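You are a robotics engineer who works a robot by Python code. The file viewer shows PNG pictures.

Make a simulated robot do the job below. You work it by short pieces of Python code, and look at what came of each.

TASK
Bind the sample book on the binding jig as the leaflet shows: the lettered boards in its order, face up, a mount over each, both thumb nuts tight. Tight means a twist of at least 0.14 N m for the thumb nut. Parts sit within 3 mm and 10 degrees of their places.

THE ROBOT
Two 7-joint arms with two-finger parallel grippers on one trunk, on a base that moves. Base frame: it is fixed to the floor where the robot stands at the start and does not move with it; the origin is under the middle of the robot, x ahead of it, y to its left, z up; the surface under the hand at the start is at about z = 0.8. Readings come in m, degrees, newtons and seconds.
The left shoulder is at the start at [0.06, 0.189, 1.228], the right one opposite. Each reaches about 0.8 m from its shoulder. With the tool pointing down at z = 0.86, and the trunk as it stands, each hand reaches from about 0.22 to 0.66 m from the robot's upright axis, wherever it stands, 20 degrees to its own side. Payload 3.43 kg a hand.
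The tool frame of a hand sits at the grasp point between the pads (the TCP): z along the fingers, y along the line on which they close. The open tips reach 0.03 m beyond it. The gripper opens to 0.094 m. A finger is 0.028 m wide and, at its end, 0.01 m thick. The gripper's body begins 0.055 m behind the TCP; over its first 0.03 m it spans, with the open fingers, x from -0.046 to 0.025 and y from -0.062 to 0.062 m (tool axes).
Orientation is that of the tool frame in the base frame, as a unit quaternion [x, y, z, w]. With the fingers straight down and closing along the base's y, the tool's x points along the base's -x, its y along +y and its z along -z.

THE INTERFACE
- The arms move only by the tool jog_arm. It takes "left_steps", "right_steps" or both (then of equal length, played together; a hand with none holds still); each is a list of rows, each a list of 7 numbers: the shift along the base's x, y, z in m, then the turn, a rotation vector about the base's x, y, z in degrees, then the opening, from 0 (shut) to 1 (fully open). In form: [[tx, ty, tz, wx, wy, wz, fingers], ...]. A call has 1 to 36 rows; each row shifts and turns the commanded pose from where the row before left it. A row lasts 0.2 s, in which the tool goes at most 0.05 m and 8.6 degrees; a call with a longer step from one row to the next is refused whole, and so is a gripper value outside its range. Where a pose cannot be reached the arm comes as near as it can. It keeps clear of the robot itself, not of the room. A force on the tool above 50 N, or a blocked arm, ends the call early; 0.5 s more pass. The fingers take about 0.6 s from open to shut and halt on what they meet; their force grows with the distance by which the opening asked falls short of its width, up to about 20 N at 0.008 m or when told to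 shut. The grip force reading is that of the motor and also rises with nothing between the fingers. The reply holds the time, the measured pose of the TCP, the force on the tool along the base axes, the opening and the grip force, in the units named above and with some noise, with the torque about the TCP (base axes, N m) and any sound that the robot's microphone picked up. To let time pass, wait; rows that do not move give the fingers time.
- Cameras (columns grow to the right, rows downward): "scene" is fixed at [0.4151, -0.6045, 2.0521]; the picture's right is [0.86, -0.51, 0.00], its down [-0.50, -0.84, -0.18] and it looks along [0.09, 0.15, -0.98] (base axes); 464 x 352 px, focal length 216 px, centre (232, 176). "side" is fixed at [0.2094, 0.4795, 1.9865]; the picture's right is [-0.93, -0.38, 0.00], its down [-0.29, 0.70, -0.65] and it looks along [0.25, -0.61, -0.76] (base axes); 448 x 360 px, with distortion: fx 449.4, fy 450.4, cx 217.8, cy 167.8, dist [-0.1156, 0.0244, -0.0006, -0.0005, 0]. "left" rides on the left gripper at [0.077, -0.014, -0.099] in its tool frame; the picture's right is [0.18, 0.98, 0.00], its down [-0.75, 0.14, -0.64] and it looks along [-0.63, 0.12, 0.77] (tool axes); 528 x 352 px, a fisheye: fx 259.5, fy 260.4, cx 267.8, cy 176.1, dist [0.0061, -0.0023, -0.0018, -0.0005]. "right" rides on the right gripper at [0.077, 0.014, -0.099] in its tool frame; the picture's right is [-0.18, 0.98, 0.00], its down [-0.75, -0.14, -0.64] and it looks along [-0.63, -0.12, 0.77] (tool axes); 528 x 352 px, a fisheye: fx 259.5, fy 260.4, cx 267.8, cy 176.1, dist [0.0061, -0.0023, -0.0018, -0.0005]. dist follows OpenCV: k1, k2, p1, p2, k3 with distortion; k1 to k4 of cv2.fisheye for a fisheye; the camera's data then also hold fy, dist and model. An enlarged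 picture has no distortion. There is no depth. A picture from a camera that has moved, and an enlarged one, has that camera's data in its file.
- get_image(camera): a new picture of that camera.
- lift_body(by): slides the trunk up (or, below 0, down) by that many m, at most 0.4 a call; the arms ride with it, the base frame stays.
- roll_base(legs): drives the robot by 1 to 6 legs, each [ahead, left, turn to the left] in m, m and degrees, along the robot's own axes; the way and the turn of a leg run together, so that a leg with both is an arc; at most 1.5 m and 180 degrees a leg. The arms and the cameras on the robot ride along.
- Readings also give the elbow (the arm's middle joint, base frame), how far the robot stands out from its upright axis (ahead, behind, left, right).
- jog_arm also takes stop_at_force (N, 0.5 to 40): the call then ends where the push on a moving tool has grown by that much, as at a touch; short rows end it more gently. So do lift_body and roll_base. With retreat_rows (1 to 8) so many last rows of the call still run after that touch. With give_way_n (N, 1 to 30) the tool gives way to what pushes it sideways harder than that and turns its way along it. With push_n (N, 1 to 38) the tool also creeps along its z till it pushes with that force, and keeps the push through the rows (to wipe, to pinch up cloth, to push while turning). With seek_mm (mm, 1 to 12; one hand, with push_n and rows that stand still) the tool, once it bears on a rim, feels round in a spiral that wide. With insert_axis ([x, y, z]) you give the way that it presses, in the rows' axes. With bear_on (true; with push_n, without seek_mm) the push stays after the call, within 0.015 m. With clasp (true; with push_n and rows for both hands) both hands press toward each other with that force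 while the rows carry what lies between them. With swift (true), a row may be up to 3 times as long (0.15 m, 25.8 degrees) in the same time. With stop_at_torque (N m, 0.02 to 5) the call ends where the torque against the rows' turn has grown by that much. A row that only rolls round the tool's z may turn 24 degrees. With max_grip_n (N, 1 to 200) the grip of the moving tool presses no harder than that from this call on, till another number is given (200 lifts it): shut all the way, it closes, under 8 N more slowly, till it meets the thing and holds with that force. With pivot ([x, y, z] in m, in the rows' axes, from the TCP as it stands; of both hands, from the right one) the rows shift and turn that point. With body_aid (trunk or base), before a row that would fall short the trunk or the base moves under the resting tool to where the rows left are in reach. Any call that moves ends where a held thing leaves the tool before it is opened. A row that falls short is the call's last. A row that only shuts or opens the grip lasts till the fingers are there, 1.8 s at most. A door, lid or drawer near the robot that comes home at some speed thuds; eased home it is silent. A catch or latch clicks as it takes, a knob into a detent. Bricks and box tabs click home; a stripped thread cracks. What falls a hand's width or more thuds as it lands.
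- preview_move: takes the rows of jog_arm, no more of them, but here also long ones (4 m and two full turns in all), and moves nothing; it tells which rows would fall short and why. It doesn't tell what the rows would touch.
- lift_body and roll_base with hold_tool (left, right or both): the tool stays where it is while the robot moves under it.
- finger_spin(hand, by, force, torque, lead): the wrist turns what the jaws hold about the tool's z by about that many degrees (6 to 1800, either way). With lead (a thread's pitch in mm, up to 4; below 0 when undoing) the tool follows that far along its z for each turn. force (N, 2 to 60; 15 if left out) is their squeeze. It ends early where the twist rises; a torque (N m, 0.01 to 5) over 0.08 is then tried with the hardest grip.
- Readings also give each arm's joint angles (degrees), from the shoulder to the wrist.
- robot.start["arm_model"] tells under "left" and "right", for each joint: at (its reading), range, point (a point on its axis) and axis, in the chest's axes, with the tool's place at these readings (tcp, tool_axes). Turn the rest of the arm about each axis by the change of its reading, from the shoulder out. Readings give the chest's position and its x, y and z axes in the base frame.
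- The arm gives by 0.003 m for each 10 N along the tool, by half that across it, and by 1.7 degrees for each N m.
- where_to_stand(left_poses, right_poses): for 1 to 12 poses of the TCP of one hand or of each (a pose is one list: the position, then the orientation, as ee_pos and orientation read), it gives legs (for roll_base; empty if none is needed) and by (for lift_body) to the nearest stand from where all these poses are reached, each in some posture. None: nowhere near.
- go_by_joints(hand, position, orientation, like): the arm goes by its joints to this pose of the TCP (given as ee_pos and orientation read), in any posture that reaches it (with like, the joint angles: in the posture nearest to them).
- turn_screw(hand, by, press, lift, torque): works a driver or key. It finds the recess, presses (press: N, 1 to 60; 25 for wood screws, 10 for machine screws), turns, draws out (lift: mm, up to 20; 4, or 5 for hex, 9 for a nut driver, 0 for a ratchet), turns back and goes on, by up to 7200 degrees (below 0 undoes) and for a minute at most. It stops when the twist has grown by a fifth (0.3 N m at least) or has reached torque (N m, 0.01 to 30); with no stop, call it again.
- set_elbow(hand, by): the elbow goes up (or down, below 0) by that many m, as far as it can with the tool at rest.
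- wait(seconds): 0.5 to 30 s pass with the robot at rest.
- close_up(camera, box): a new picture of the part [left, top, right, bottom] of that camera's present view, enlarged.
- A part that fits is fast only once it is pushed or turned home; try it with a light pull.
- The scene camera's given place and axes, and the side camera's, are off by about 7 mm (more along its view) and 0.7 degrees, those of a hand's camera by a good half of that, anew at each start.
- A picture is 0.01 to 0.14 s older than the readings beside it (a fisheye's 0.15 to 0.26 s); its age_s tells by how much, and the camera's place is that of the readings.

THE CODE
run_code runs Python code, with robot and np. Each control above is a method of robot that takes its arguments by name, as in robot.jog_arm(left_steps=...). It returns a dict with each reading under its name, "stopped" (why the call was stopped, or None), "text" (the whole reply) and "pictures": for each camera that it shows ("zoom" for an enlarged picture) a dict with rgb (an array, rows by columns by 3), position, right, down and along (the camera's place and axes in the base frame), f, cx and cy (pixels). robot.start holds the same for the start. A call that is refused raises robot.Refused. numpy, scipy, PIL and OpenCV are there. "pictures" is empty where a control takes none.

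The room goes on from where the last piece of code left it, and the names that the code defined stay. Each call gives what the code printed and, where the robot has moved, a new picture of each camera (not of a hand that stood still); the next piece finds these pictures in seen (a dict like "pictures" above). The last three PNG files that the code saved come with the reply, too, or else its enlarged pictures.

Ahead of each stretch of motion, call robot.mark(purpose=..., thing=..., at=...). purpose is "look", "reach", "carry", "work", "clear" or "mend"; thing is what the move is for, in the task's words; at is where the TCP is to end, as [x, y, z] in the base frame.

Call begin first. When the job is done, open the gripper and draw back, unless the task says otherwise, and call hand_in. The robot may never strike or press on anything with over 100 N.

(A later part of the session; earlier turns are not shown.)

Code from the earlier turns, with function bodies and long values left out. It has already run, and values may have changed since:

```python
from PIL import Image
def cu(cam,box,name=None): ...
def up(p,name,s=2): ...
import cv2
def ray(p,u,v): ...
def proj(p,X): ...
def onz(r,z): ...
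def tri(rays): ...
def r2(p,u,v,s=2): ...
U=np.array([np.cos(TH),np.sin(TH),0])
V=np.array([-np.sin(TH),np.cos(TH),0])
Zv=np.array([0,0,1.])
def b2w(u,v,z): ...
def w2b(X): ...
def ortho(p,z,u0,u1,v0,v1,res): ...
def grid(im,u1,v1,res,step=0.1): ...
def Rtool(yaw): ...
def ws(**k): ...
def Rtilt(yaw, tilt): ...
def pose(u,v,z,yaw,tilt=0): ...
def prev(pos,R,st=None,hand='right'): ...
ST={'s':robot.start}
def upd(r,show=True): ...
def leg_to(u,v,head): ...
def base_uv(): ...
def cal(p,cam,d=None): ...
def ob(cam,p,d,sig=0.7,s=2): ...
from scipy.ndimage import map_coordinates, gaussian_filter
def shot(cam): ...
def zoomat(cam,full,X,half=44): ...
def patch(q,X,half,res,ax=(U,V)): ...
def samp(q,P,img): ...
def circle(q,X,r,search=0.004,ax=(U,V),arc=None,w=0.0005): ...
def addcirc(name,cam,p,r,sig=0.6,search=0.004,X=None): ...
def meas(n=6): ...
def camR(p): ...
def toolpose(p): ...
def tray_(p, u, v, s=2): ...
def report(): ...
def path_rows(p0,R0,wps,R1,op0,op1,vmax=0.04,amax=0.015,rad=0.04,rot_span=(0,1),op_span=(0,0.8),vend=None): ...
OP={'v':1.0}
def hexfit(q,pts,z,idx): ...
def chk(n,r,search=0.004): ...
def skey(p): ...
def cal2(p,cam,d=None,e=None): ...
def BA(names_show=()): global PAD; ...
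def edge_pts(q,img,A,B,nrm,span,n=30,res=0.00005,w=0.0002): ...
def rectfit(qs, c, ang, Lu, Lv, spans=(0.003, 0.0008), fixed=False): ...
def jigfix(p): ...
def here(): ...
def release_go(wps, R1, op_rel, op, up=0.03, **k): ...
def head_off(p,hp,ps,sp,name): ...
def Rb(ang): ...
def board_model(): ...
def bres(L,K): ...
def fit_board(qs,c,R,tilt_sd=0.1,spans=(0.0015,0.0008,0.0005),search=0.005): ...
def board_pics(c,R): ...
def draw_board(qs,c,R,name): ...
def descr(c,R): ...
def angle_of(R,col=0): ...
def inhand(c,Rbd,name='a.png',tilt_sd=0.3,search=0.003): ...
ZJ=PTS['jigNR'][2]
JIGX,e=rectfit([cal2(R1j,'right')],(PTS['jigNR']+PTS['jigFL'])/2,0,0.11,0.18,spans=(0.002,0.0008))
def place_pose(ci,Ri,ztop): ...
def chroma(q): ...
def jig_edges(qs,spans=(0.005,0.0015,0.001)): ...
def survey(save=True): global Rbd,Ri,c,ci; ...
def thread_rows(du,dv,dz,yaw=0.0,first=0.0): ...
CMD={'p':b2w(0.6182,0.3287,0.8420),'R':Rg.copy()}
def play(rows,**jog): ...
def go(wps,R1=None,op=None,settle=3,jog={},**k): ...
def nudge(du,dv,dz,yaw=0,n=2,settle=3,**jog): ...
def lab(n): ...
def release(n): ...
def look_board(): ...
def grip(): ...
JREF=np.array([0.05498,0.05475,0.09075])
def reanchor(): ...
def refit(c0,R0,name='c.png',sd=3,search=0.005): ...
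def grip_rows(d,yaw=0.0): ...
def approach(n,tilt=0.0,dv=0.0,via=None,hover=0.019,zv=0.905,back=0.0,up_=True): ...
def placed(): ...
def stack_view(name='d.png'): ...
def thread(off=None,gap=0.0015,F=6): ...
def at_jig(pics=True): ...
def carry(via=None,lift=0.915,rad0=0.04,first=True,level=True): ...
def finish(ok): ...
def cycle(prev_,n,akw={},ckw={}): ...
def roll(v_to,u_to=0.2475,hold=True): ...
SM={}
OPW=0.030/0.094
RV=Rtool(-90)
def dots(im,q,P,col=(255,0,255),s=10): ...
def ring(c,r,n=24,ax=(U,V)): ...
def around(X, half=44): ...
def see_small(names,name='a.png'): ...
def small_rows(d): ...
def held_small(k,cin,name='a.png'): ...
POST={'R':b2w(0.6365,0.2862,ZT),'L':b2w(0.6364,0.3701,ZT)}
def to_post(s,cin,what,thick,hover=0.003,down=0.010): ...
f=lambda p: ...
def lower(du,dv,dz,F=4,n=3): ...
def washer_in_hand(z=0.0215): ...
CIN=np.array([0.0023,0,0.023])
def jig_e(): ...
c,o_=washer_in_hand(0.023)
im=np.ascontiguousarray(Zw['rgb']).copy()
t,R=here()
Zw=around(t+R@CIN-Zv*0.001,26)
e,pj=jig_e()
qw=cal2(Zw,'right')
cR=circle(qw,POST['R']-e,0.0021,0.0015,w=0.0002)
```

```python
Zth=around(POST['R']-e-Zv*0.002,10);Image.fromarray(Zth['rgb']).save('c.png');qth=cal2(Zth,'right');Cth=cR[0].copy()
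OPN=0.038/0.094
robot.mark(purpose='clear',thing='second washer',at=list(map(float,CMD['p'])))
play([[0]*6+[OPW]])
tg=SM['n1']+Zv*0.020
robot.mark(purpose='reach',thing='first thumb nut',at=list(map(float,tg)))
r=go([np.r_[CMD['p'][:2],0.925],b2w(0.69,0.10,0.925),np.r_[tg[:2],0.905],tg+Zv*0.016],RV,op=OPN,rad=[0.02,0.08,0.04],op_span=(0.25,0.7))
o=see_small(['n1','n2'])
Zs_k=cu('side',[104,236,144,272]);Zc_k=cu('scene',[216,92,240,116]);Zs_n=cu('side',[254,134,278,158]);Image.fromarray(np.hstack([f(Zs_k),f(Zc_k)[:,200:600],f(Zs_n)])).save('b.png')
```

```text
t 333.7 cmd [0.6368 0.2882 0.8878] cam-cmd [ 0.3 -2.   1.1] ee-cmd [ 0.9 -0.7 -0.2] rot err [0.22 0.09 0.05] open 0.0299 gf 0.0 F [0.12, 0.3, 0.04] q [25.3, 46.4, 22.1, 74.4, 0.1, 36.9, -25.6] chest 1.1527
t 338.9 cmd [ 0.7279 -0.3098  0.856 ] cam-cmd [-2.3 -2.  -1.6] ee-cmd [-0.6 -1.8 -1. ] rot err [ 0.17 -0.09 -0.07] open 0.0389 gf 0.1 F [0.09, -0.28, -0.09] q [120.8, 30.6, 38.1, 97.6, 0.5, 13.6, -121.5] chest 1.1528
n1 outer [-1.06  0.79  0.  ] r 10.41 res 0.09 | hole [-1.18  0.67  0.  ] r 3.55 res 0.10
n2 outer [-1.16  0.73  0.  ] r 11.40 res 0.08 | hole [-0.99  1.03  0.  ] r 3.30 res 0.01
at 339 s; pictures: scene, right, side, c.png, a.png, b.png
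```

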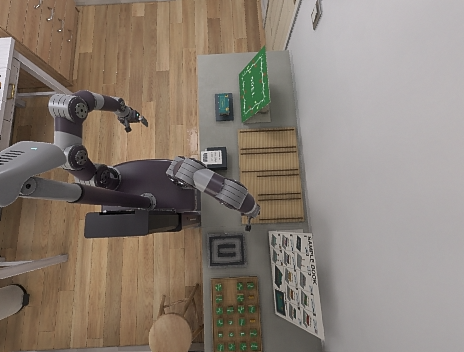

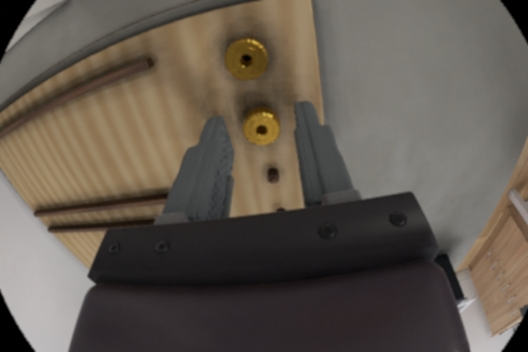

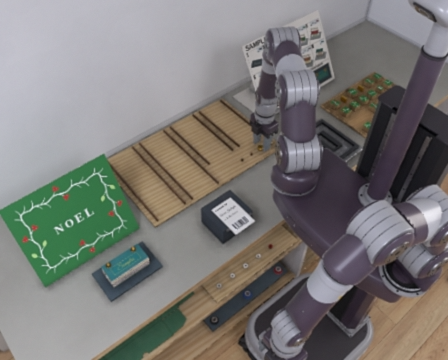

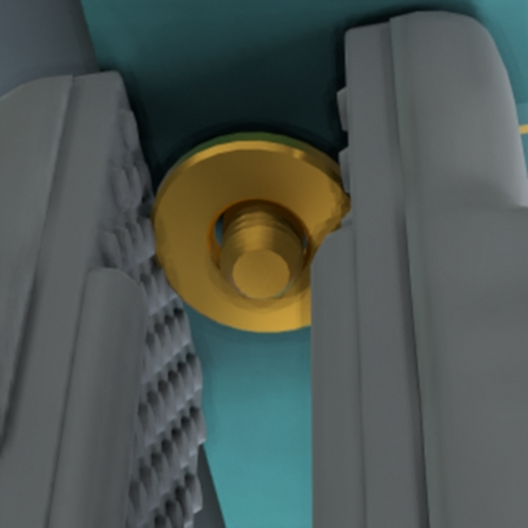

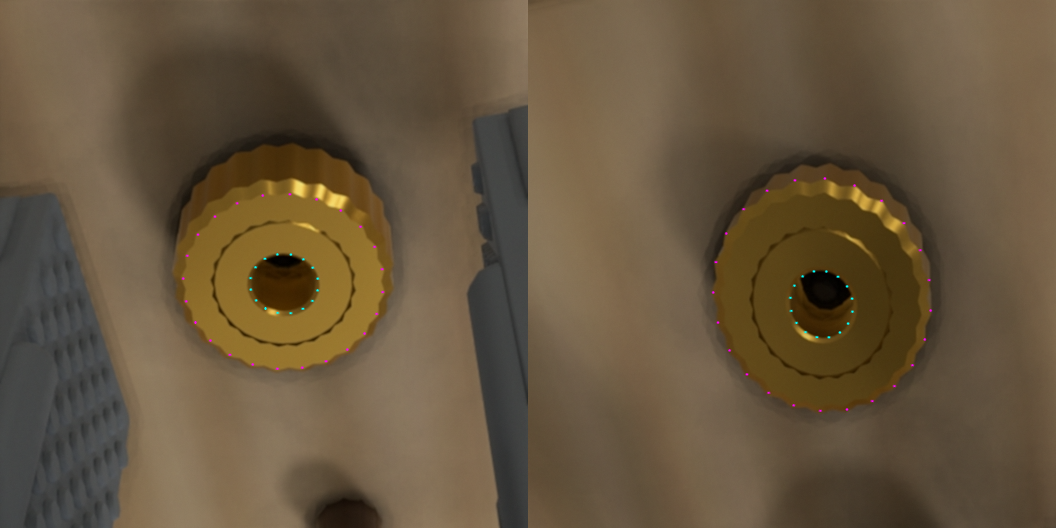

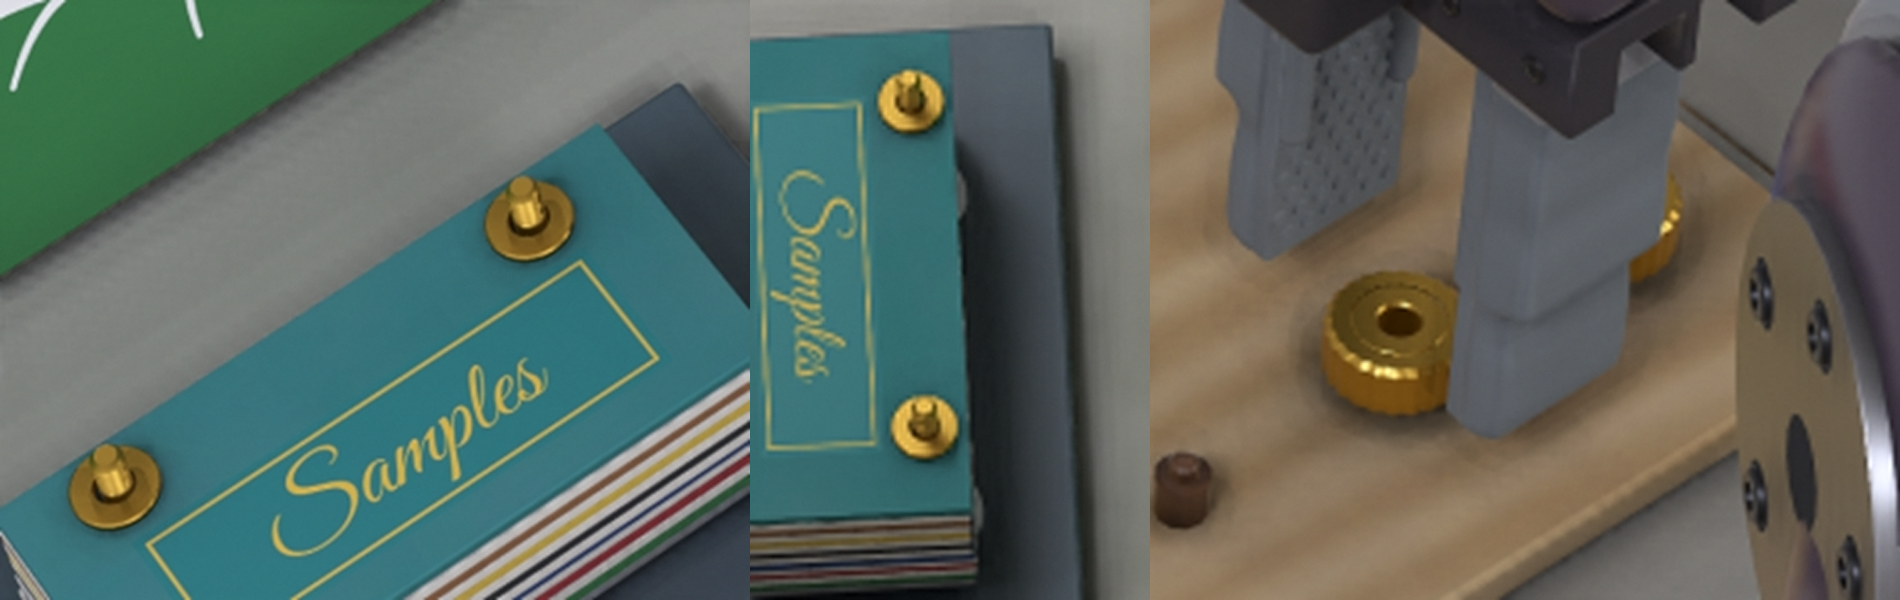

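```python
p=around(SM['n1'],28);q=cal2(p,'right');t,R=here()
c1=circle(q,o['n1'][1][0],0.0073,0.0008,w=0.0002);print('groove n1',w2b(c1[0]-SM['n1'])*1000,c1[1:])
p2=around(SM['n2'],30);q2=cal2(p2,'right');c2=circle(q2,o['n2'][1][0],0.0073,0.0008,w=0.0002);print('groove n2',w2b(c2[0]-SM['n2'])*1000,c2[1:])
im=cv2.resize(p['rgb'],None,fx=1,fy=1)
C=o['n1'][1][0]
for dz,col in ((-0.001,(0,255,255)),(-0.008,(255,0,255)),(-0.010,(255,255,255)),(-0.012,(0,255,0))): dots(im,q,ring(C+Zv*dz,0.0115,36),col,8)
dots(im,q,ring(c1[0],c1[1],24),(255,0,0),8)
qs_=cal(Zs_n,'side');im2=np.ascontiguousarray(Zs_n['rgb']).copy();cs=circle(qs_,SM['n1'],0.0035,0.002);print('side',w2b(cs[0]-SM['n1'])*1000,cs[1:])
k=3;im2=cv2.resize(im2,None,fx=k,fy=k,interpolation=cv2.INTER_CUBIC)
for dz,col in ((-0.001,(0,255,255)),(-0.008,(255,0,255)),(-0.010,(255,255,255)),(-0.012,(0,255,0))):
    for u_,v_ in proj(qs_,ring(cs[0]+Zv*dz,0.0115,36)): cv2.circle(im2,(int((u_*k+1)*16),int((v_*k+1)*16)),16,col,-1,cv2.LINE_AA,4)
Image.fromarray(np.hstack([cv2.resize(im,(800,800),interpolation=cv2.INTER_CUBIC),cv2.resize(im2[380:880,200:700],(800,800))])).save('a.png')
# thread pitch on the post
zz=np.arange(0.0008,0.0046,0.00002);pr=np.mean([samp(qth,Cth-zz[:,None]*Zv-0.00295*(V*np.cos(a)+U*np.sin(a)),qth['rgb'].astype(float)).mean(-1) for a in np.linspace(-0.3,0.3,9)],0)
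pr=pr-gaussian_filter(pr,25);print(np.round(zz[1:-1][(pr[1:-1]<pr[:-2])&(pr[1:-1]<pr[2:])&(pr[1:-1]<-0.5)]*1000,2))
```

```text
groove n1 [-1.1659  0.9087  0.    ] (np.float64(0.007275290943706546), np.float64(8.94425118434463e-05))
groove n2 [-0.9108  1.1987  0.    ] (np.float64(0.0074317316886446305), np.float64(4.520626782521357e-05))
side [-0.3013  0.4771  0.    ] (np.float64(0.0032652243046311148), np.float64(4.0551816737361775e-05))
[1.84 2.76 3.76]
at 339 s; pictures: a.png
```

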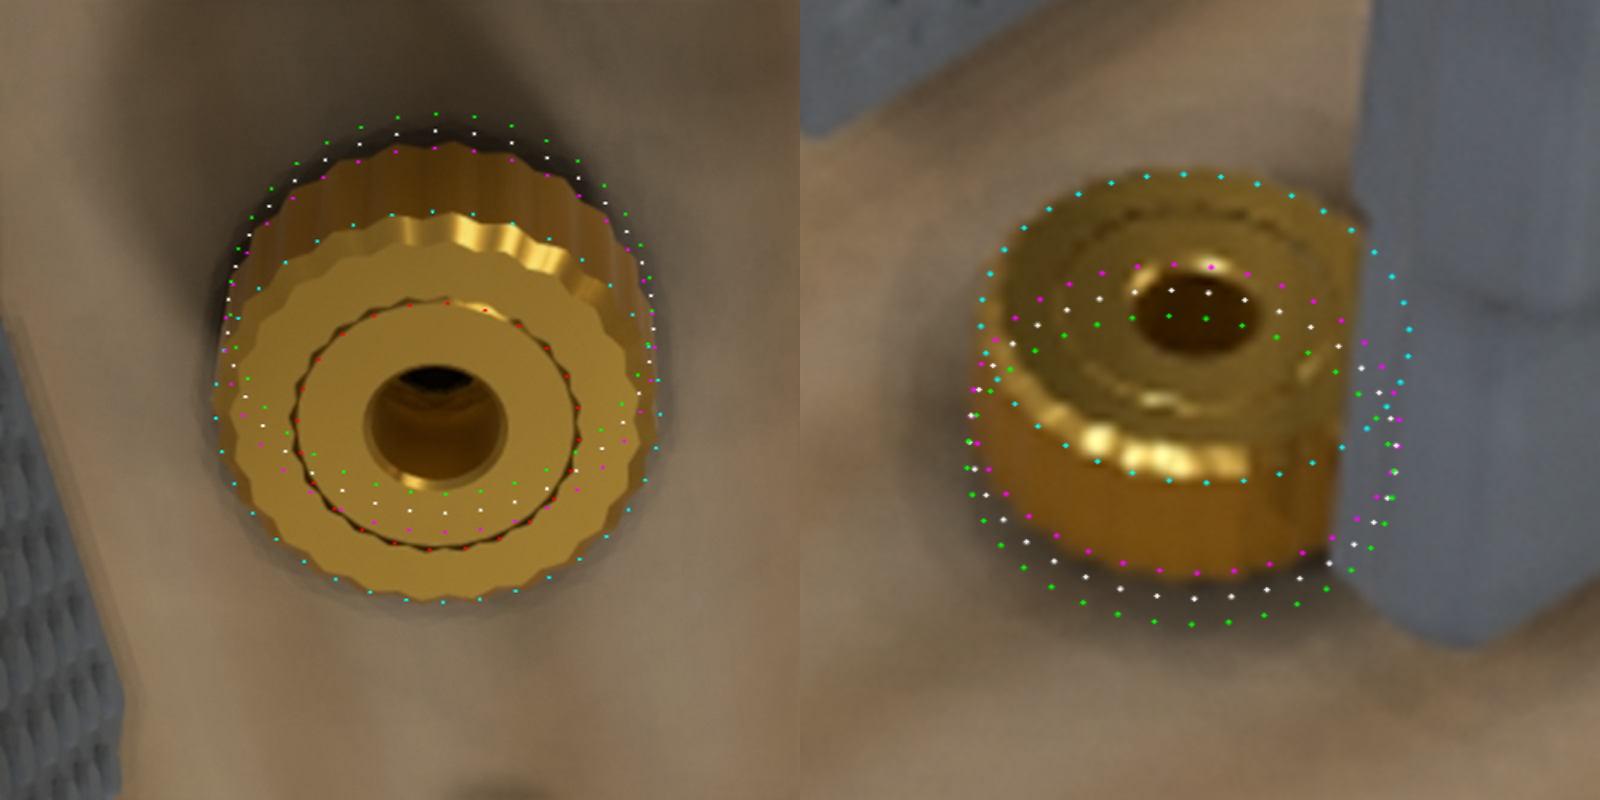

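```python
rows=small_rows(b2w(0.0005,0.0020,-0.0152))[:3];op=0.034/0.094
for r_,o2 in zip(rows,(OPN,OPN,op)): r_[6]=o2
r=play(rows+[[0]*6+[op]]*3)
def nut_in_hand(z=0.020,name='a.png'):
    t,R=here();ax=(R[:,0],R[:,1]);X=t+R@[0,0,z];p=around(X,28);q=cal2(p,'right')
    g=circle(q,X,0.0073,0.004,ax=ax,w=0.0002,arc=(130,410));b=circle(q,g[0],0.0036,0.0005,ax=ax,w=0.0002)
    im=np.ascontiguousarray(p['rgb']).copy();dots(im,q,ring(g[0],g[1],24,ax));dots(im,q,ring(b[0],b[1],16,ax),(0,255,255));dots(im,q,ring(g[0]+R[:,2]*0.001,0.0115,36,ax),(255,255,255),8);Image.fromarray(im).save(name)
    c=R.T@(g[0]-t);o_=R.T@(q['position']-t)
    print('groove',np.round(c*1000,2),'r %.2f res %.2f'%(g[1]*1000,g[2]*1000),'| hole',np.round(R.T@(b[0]-t)*1000,2),'r %.2f res %.2f'%(b[1]*1000,b[2]*1000),'| if y=0:',np.round((o_+(c-o_)*o_[1]/(o_[1]-c[1]))*1000,2))
    return c,o_
t,R=here();print('tcp above nut top',(t[2]-0.820)*1000);c,o_=nut_in_hand(t[2]-0.820);o=see_small(['n1','n2'],'b.png')
p=cu('side',[272,96,288,112],'c.png')
```

```text
t 340.2 cmd [ 0.7284 -0.3078  0.8408] cam-cmd [ 0.7 -0.7  0.1] ee-cmd [0.4 0.6 1.7] rot err [ 0.22 -0.05 -0.06] open 0.0339 gf 0.0 F [0.03, -0.21, 0.04] q [120.1, 32.8, 38.7, 96.2, 0.5, 12.3, -120.7] chest 1.1528
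tcp above nut top 20.911034206801403
groove [ 1.32  0.44 20.91] r 7.34 res 0.07 | hole [ 1.63  0.45 20.91] r 3.60 res 0.09 | if y=0: [-0.69  0.   24.25]
n1 outer [ 0.62 -0.46  0.  ] r 10.72 res 0.15 | hole [ 0.66 -0.37  0.  ] r 3.50 res 0.10
n2 outer [ 0.7  -0.53  0.  ] r 11.48 res 0.08 | hole [ 0.86 -0.15  0.  ] r 3.32 res 0.01
at 340 s; pictures: scene, right, side, a.png, b.png, c.png
```

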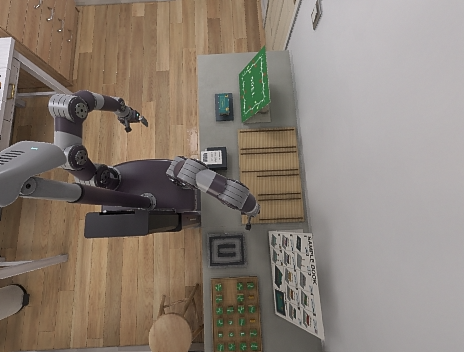

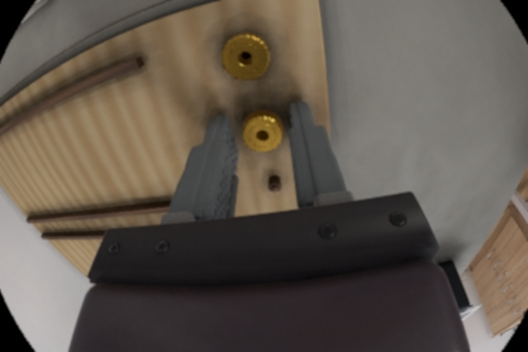

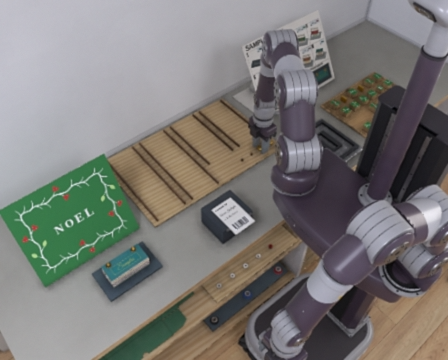

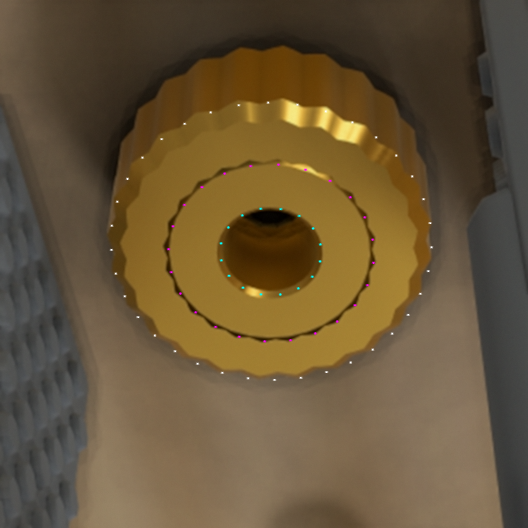

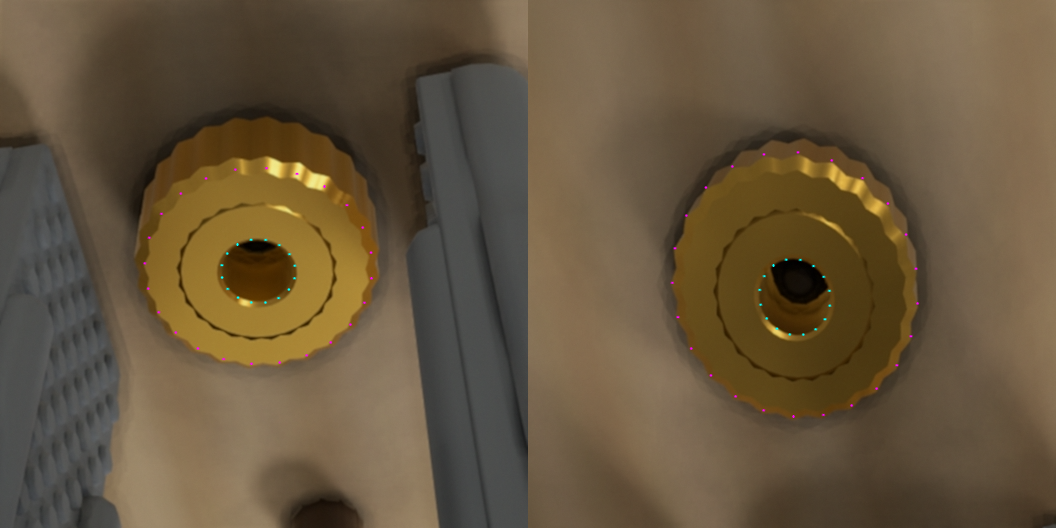

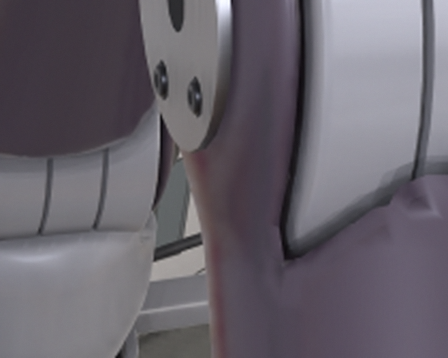

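```python
r=nudge(-0.3,-1.4,-0.9,n=1)
def nut_pose(a,b,name='a.png'):   # height from the known spacing of the two nuts is not always there: use the tray height
    t,R=here();return nut_in_hand(t[2]-0.820,name)
t,R=here();c,o_=nut_in_hand(t[2]-0.820);o=see_small(['n1','n2'],'b.png')
if abs(c[0])<0.0007:
    r=play([[0]*6+[0.0]]*4);c,o_=nut_in_hand(c[2],'c.png')
```

```text
t 341.1 cmd [ 0.7281 -0.3092  0.8399] cam-cmd [ 0.2 -0.4  0.7] ee-cmd [ 0.2 -0.3  1.1] rot err [ 0.04  0.06 -0.1 ] open 0.0339 gf 0.1 F [-0.03, -0.1, -0.25] q [120.4, 33.0, 38.7, 96.0, 0.5, 12.2, -120.9] chest 1.1528
groove [-0.99  0.09 20.64] r 7.40 res 0.06 | hole [-0.76  0.12 20.64] r 3.70 res 0.06 | if y=0: [-1.39  0.   21.28]
n1 outer [0.32 0.99 0.  ] r 10.57 res 0.10 | hole [0.18 0.87 0.  ] r 3.59 res 0.10
n2 outer [0.17 0.26 0.  ] r 11.61 res 0.09 | hole [0.33 0.68 0.  ] r 3.36 res 0.01
at 341 s; pictures: scene, side, a.png, b.png
```

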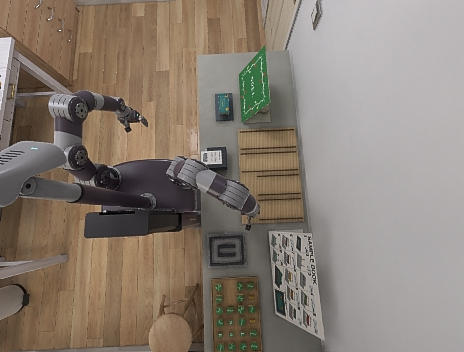

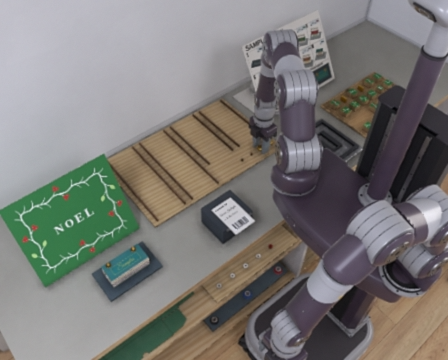

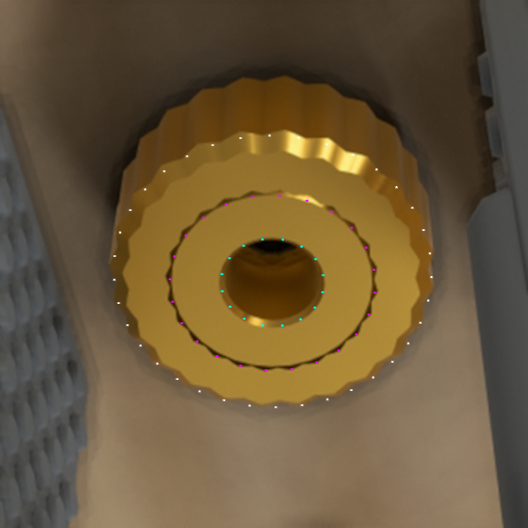

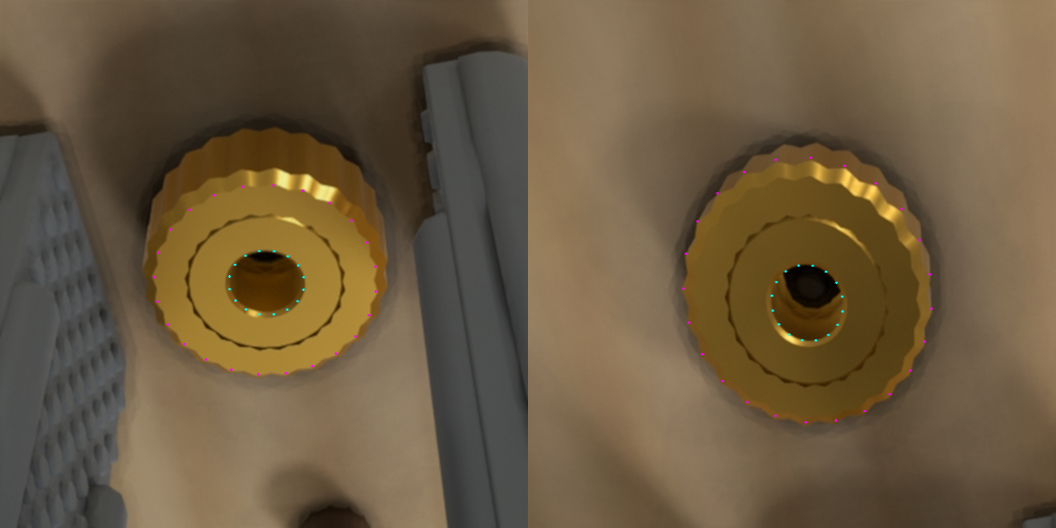

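```python
r=play([[0]*6+[0.0]]*4);c,o_=nut_in_hand(0.0195,'a.png');o=see_small(['n2'],'b.png')
```

```text
t 342.3 cmd [ 0.7281 -0.3092  0.8399] cam-cmd [ 0.2 -0.4  0.7] ee-cmd [ 0.3 -0.4  1.1] rot err [ 0.05  0.12 -0.09] open 0.0219 gf 20.1 F [-0.09, -0.07, 0.29] q [120.4, 33.1, 38.7, 96.0, 0.3, 12.3, -120.8] chest 1.1528
groove [-0.35  0.16 19.5 ] r 7.31 res 0.06 | hole [-0.22  0.03 19.5 ] r 3.74 res 0.00 | if y=0: [-1.09  0.   20.7 ]
n2 outer [0.37 0.31 0.  ] r 11.55 res 0.09 | hole [0.54 0.6  0.  ] r 3.35 res 0.01
at 342 s; pictures: scene, right, side, a.png, b.png
```

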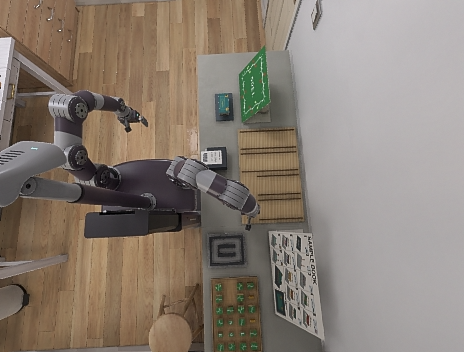

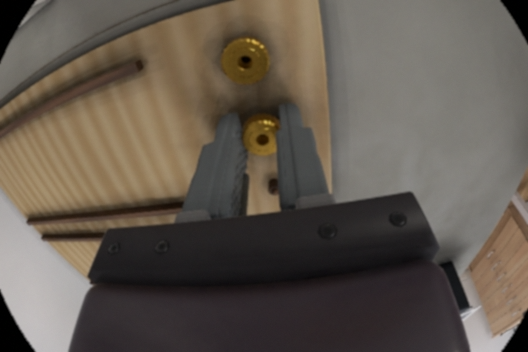

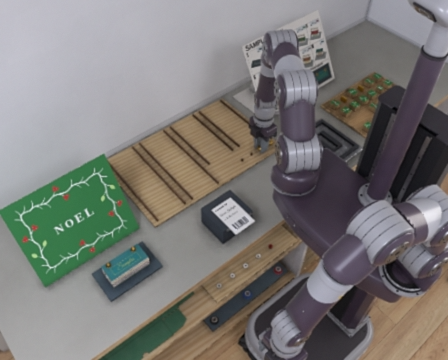

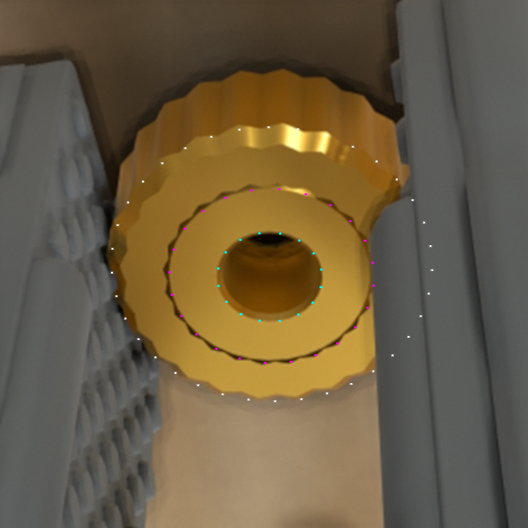

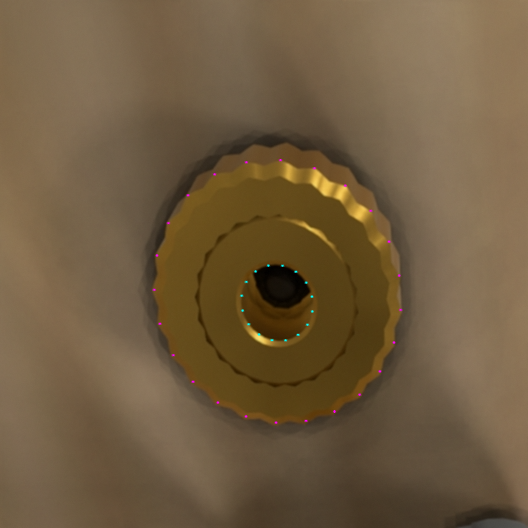

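```python
CIN=np.array([-0.0003,0,0.0196])
r=to_post('L',CIN,'first thumb nut',0.0135,hover=0.003,down=0.005)
c,o_=nut_in_hand(CIN[2],'c.png')
t,R=here();Zw=around(t+R@CIN-Zv*0.012,32);Zr=around(POST['R'],30);qr=cal2(Zr,'right');qw=cal2(Zw,'right')
cR=circle(qr,POST['R'],0.0019,0.003,w=0.0002);eR=cR[0]-POST['R'];print('R tip',w2b(eR)*1000,cR[1:])
print('nut - post',w2b(t+R@c-POST['L']-eR)*1000)
im=np.ascontiguousarray(Zw['rgb']).copy();dots(im,qw,ring(POST['L']+eR,0.002,16),(0,255,255));dots(im,qw,ring(POST['L']+eR-Zv*0.0094,0.008,32),(255,255,255))
im2=np.ascontiguousarray(Zr['rgb']).copy();dots(im2,qr,ring(cR[0],cR[1],12),(0,255,255))
Image.fromarray(np.hstack([cv2.resize(im,(700,700),interpolation=cv2.INTER_CUBIC),cv2.resize(im2,(int(im2.shape[1]*700/im2.shape[0]),700),interpolation=cv2.INTER_CUBIC)])).save('a.png')
Zs_n=cu('side',[250,134,278,162]);Zc_b=cu('scene',[216,88,236,108]);Image.fromarray(np.hstack([f(Zs_n),f(Zc_b)])).save('b.png')
```

```text
t 348.0 cmd [0.6361 0.3695 0.9044] cam-cmd [-0.2  0.5  0.1] ee-cmd [ 0.3  0.3 -0.6] rot err [ 0.06 -0.    0.01] open 0.0219 gf 19.6 F [-0.14, -0.37, -0.37] q [21.4, 62.3, 11.2, 51.8, 0.1, 54.6, -21.6] chest 1.1535
groove [-0.4   0.16 19.6 ] r 7.31 res 0.06 | hole [-0.28  0.03 19.6 ] r 3.74 res 0.00 | if y=0: [-1.14  0.   20.78]
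R tip [ 0.6351 -0.52    0.    ] (np.float64(0.0020416589956540965), np.float64(6.780148153025318e-05))
nut - post [-1.339   0.8924 16.6208]
at 348 s; pictures: scene, right, side, c.png, a.png, b.png
```

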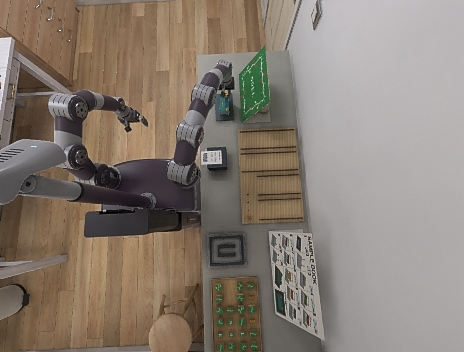

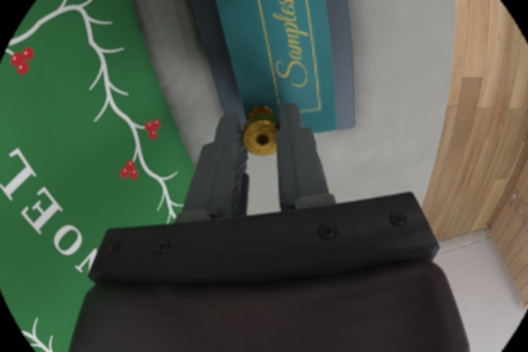

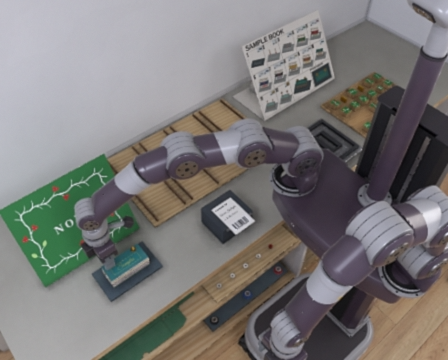

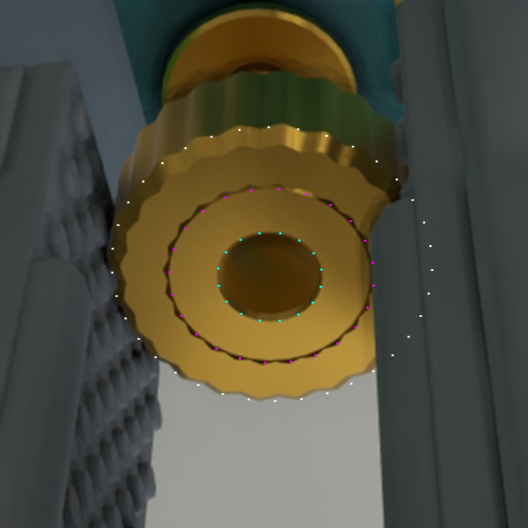

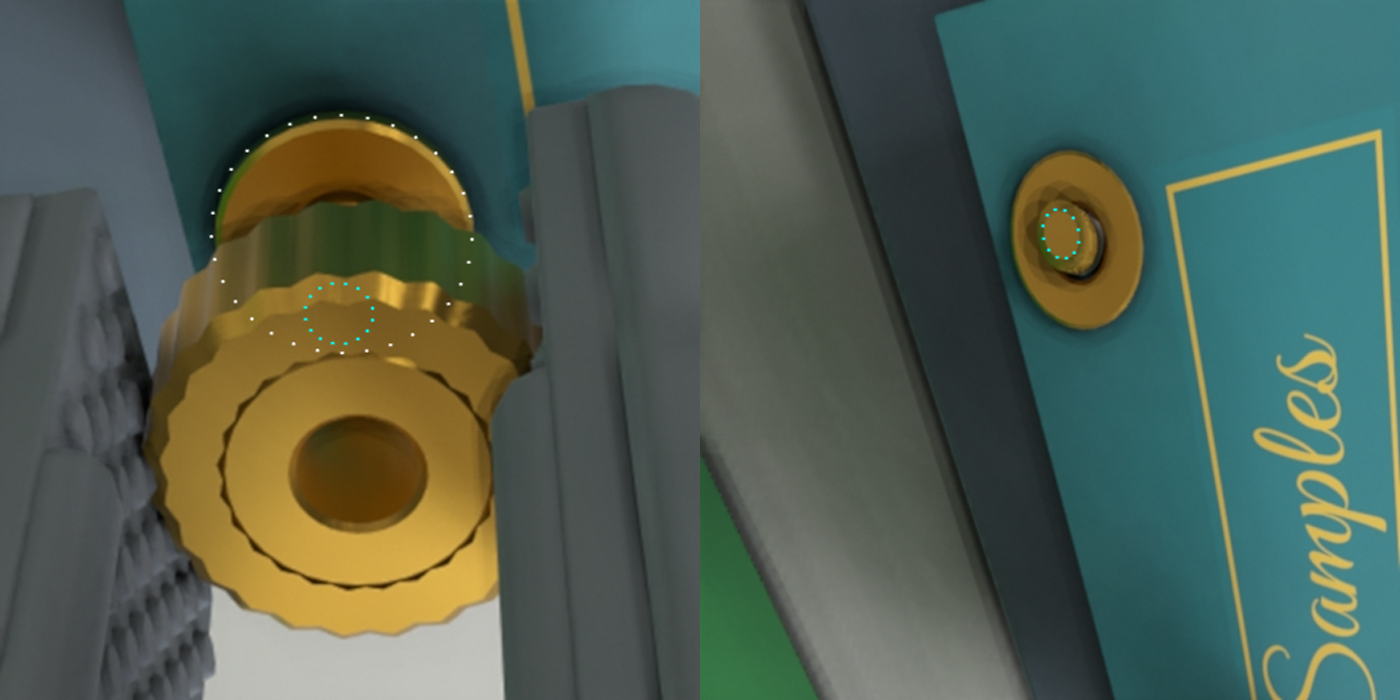

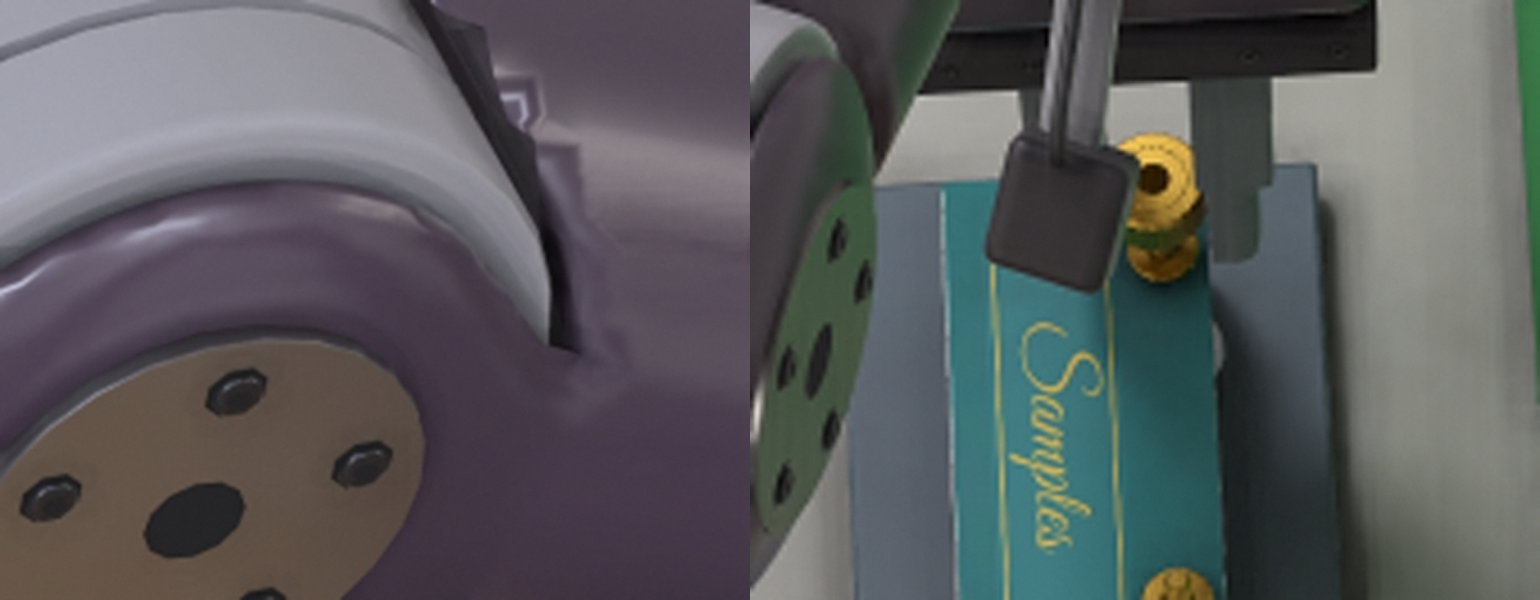

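```python
def at_L(name='a.png'):
    t,R=here();Zr=around(POST['R'],30);qr=cal2(Zr,'right')
    cR=circle(qr,POST['R'],0.0019,0.003,w=0.0002);eR=cR[0]-POST['R'];print('R tip',np.round(w2b(eR)*1000,2),'r %.2f'%(cR[1]*1000))
    c,o_=nut_in_hand(CIN[2],name)
    print('nut - post',np.round(w2b(t+R@c-POST['L']-eR)*1000,2),'axis - post',np.round(w2b(t+R@[0,0,CIN[2]]-POST['L']-eR)*1000,2))
op=OP['v']
rows=[list(map(float,b2w(1.1,-0.7,-0.8)/1000))+[0,0,0,op]]+[[0,0,-0.0015,0,0,0,op]]*7+[[0]*6+[op]]*2
r=play(rows,stop_at_force=3);print(r['text'])
```

```text
t 350.3 cmd [0.6372 0.3688 0.8964] cam-cmd [ 1.  -1.5 -0.1] ee-cmd [ 0.7 -0.4  0.1] rot err [ 0.08  0.12 -0.15] open 0.0219 gf 19.9 F [0.0, -0.1, 1.1] q [21.6, 62.7, 11.6, 51.9, 0.1, 53.5, -21.7] chest 1.1535
["stopped in row 9 (right hand): the force on the tool changed by as much as was asked; the commanded pose now lies on the row's line, as far along as the tool got"]
t: 350.3
left_ee_pos: [0.205, 0.1164, 0.9229]
left_orientation: [-0.514, 0.858, 0.0, -0.001]
left_ft_force: [-0.9, -0.2, 0.0]
left_ft_torque: [0.01, 0.01, 0.02]
left_opening: 0.094
left_gripper_force: 0.0
left_joint angles: [-11.3, 15.6, 42.6, 97.3, -0.1, 24.5, 11.4]
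left_elbow: [0.1122, 0.0057, 1.3599]
right_ee_pos: [0.7362, 0.0258, 0.8965]
right_orientation: [-0.514, 0.857, 0.0, 0.0]
right_ft_force: [0.0, -0.1, 1.1]
right_ft_torque: [-0.01, -0.02, -0.05]
right_opening: 0.0219
right_gripper_force: 19.9
right_joint angles: [21.6, 62.7, 11.6, 51.9, 0.1, 53.5, -21.7]
right_elbow: [0.5506, -0.1303, 1.2347]
right joints allow a turn about the tool's z of: [190.0, -150.0]
trunk travel left (down, up): [-0.726, 0.264]
robot x, y, heading: [0.1235, -0.2943, 61.6]
stands out: [0.616, 0.263, 0.265, 0.437]
chest position: [0.1273, -0.2861, 1.1535]
chest axes: [[0.4728, 0.8812, -0.002], [-0.8812, 0.4728, 0.0007], [0.0016, 0.0015, 1.0]]
stopped in row 9 (right hand): the force on the tool changed by as much as was asked; the commanded pose now lies on the row's line, as far along as the tool got
at 350 s; pictures: scene, right, side
```

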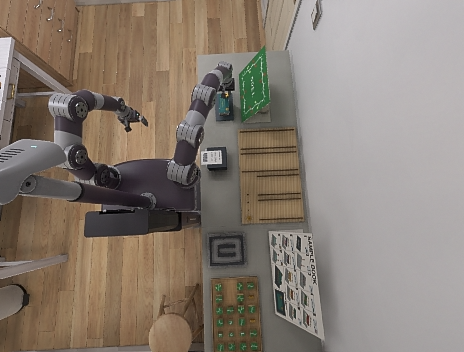

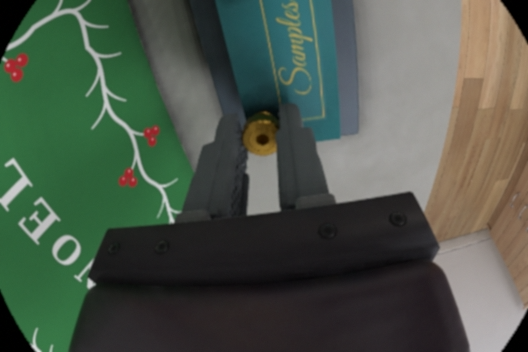

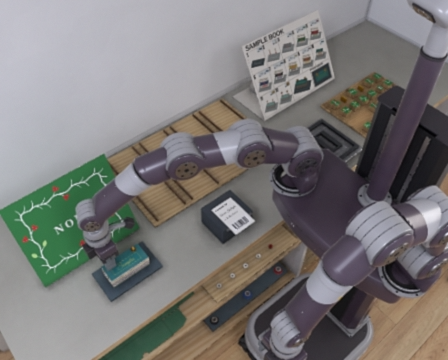

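```python
at_L();Zc_b=cu('scene',[219,91,235,107]);Zs_b=cu('side',[100,246,124,270]);Image.fromarray(np.hstack([f(Zs_b),f(Zc_b)])).save('b.png')
Zp=cu('scene',[238,200,260,222],'c.png')
```

```text
R tip [-1.46  0.59  0.  ] r 1.66
groove [-0.36  0.15 19.6 ] r 7.36 res 0.07 | hole [-0.22  0.03 19.6 ] r 3.75 res 0.00 | if y=0: [-1.06  0.   20.72]
nut - post [ 3.09 -2.99  8.41] axis - post [ 3.24 -3.35  8.41]
at 350 s; pictures: a.png, b.png, c.png
```

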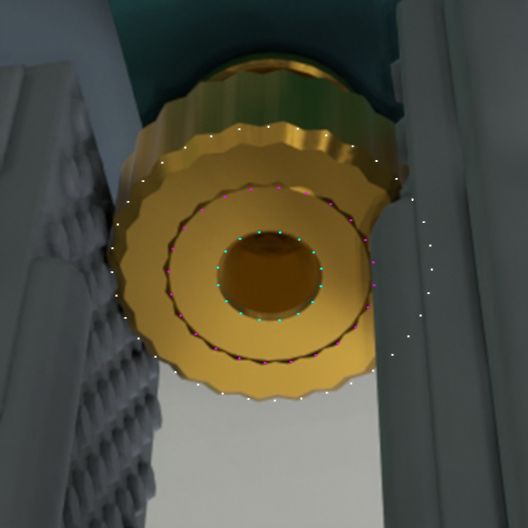

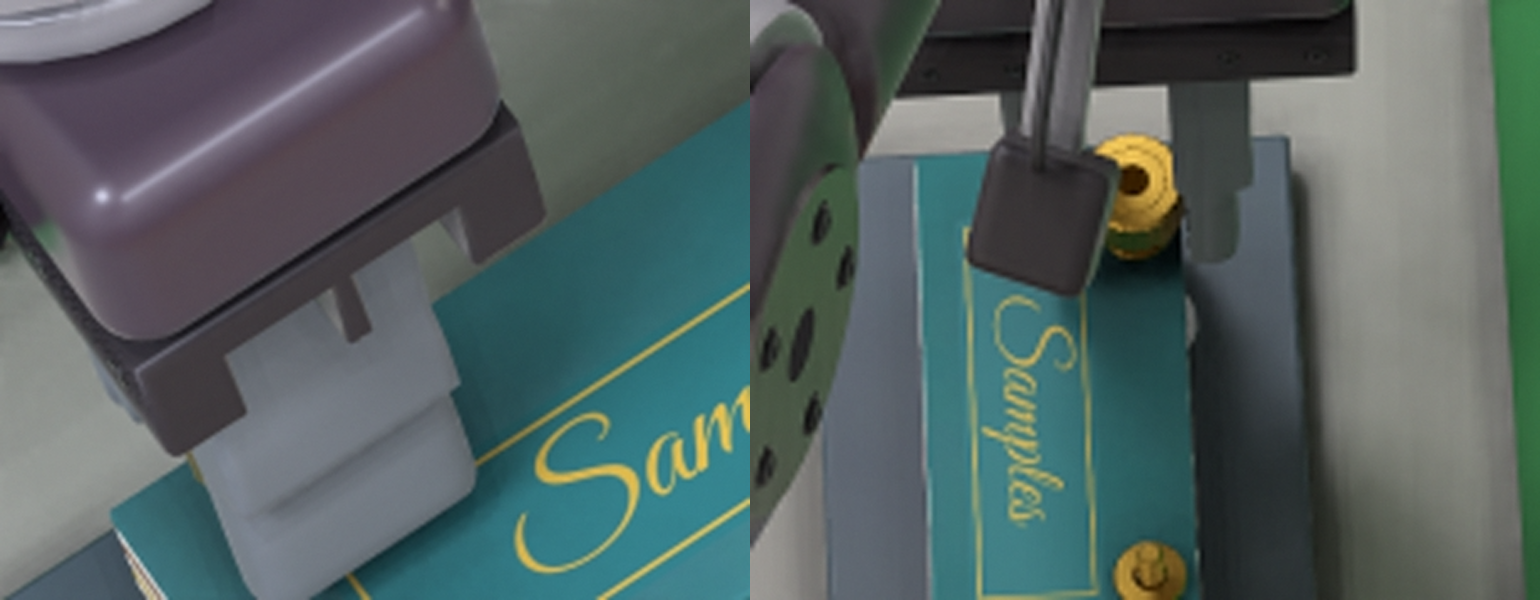

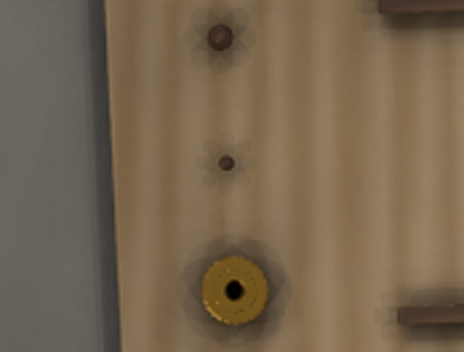

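```python
def R_tip(name=None):
    Zr=around(POST['R'],24);qr=cal2(Zr,'right')
    w=circle(qr,POST['R']-Zv*0.0095,0.008,0.004,w=0.0005)
    g0=w[0]+Zv*0.0095+DW.get('R',0)
    cR=circle(qr,g0,0.002,0.0005,w=0.0002)
    if name:
        im2=np.ascontiguousarray(Zr['rgb']).copy();dots(im2,qr,ring(cR[0],cR[1],12),(0,255,255));dots(im2,qr,ring(w[0],w[1],24));Image.fromarray(im2).resize((1056,int(1056*im2.shape[0]/im2.shape[1]))).save(name)
    print('washer',np.round(w2b(w[0]+Zv*0.0095-POST['R'])*1000,2),'r %.2f'%(w[1]*1000),'tip',np.round(w2b(cR[0]-POST['R'])*1000,2),'r %.2f'%(cR[1]*1000))
    return cR[0]-POST['R'],w[0]+Zv*0.0095-POST['R']
DW={}
w_old=circle(qr,POST['R']-Zv*0.0095,0.008,0.004,w=0.0005);DW['R']=cR[0]-w_old[0]-Zv*0.0095;print('tip - washer',w2b(DW['R'])*1000)
eR,eW=R_tip('a.png');t,R=here();print('nut - post',np.round(w2b(t+R@[-0.00025,0.00003,0.0196]-POST['L']-eW-DW['R'])*1000,2))
```

```text
tip - washer [ 0.5707 -0.5389 -0.    ]
washer [ 0.94 -0.8   0.  ] r 7.85 tip [ 1.27 -1.7   0.  ] r 2.39
nut - post [ 0.24 -1.17  8.41]
at 350 s; pictures: a.png
```

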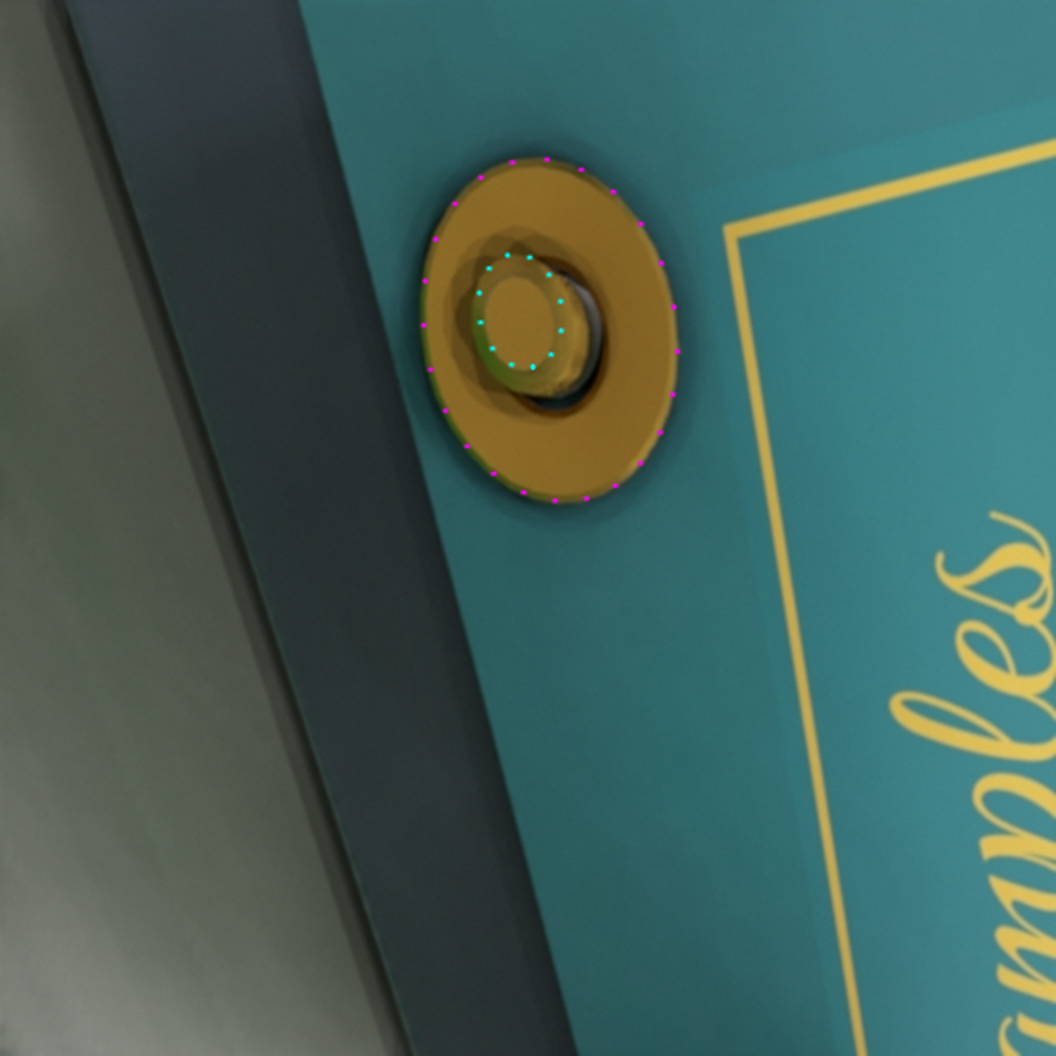

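```python
Zc_ref=cu('scene',[212,88,240,124]);Zs_ref=cu('side',[88,238,168,302])
robot.mark(purpose='work',thing='first thumb nut',at=list(map(float,CMD['p']-Zv*0.004)))
r=robot.finger_spin(hand='right',by=720,force=15,torque=0.2,lead=1.0);ST['s']=r
print('\n'.join(l for l in r['text'].split('\n') if not l.startswith(('left','chest','trunk','robot x','stands'))))
print(w2b(np.array(r['right_ee_pos'])))
```

```text
t: 394.8
right_ee_pos: [0.7371, 0.0254, 0.8949]
right_orientation: [0.92, 0.393, -0.008, -0.01]
right_ft_force: [0.8, 0.2, 0.7]
right_mean force: [-0.25, 0.24, 0.22]
right_ft_torque: [0.02, 0.0, 0.01]
right_opening: 0.0348
right_gripper_force: 0.0
right_joint angles: [22.2, 67.8, 1.7, 57.5, 1.7, 53.4, 172.3]
right_elbow: [0.5563, -0.1274, 1.2387]
fingers rolled: 720.0
strokes: 6
[0.6389 0.3685 0.8949]
at 395 s; pictures: scene, right, side, 1533_zoom.png, 1534_zoom.png
```

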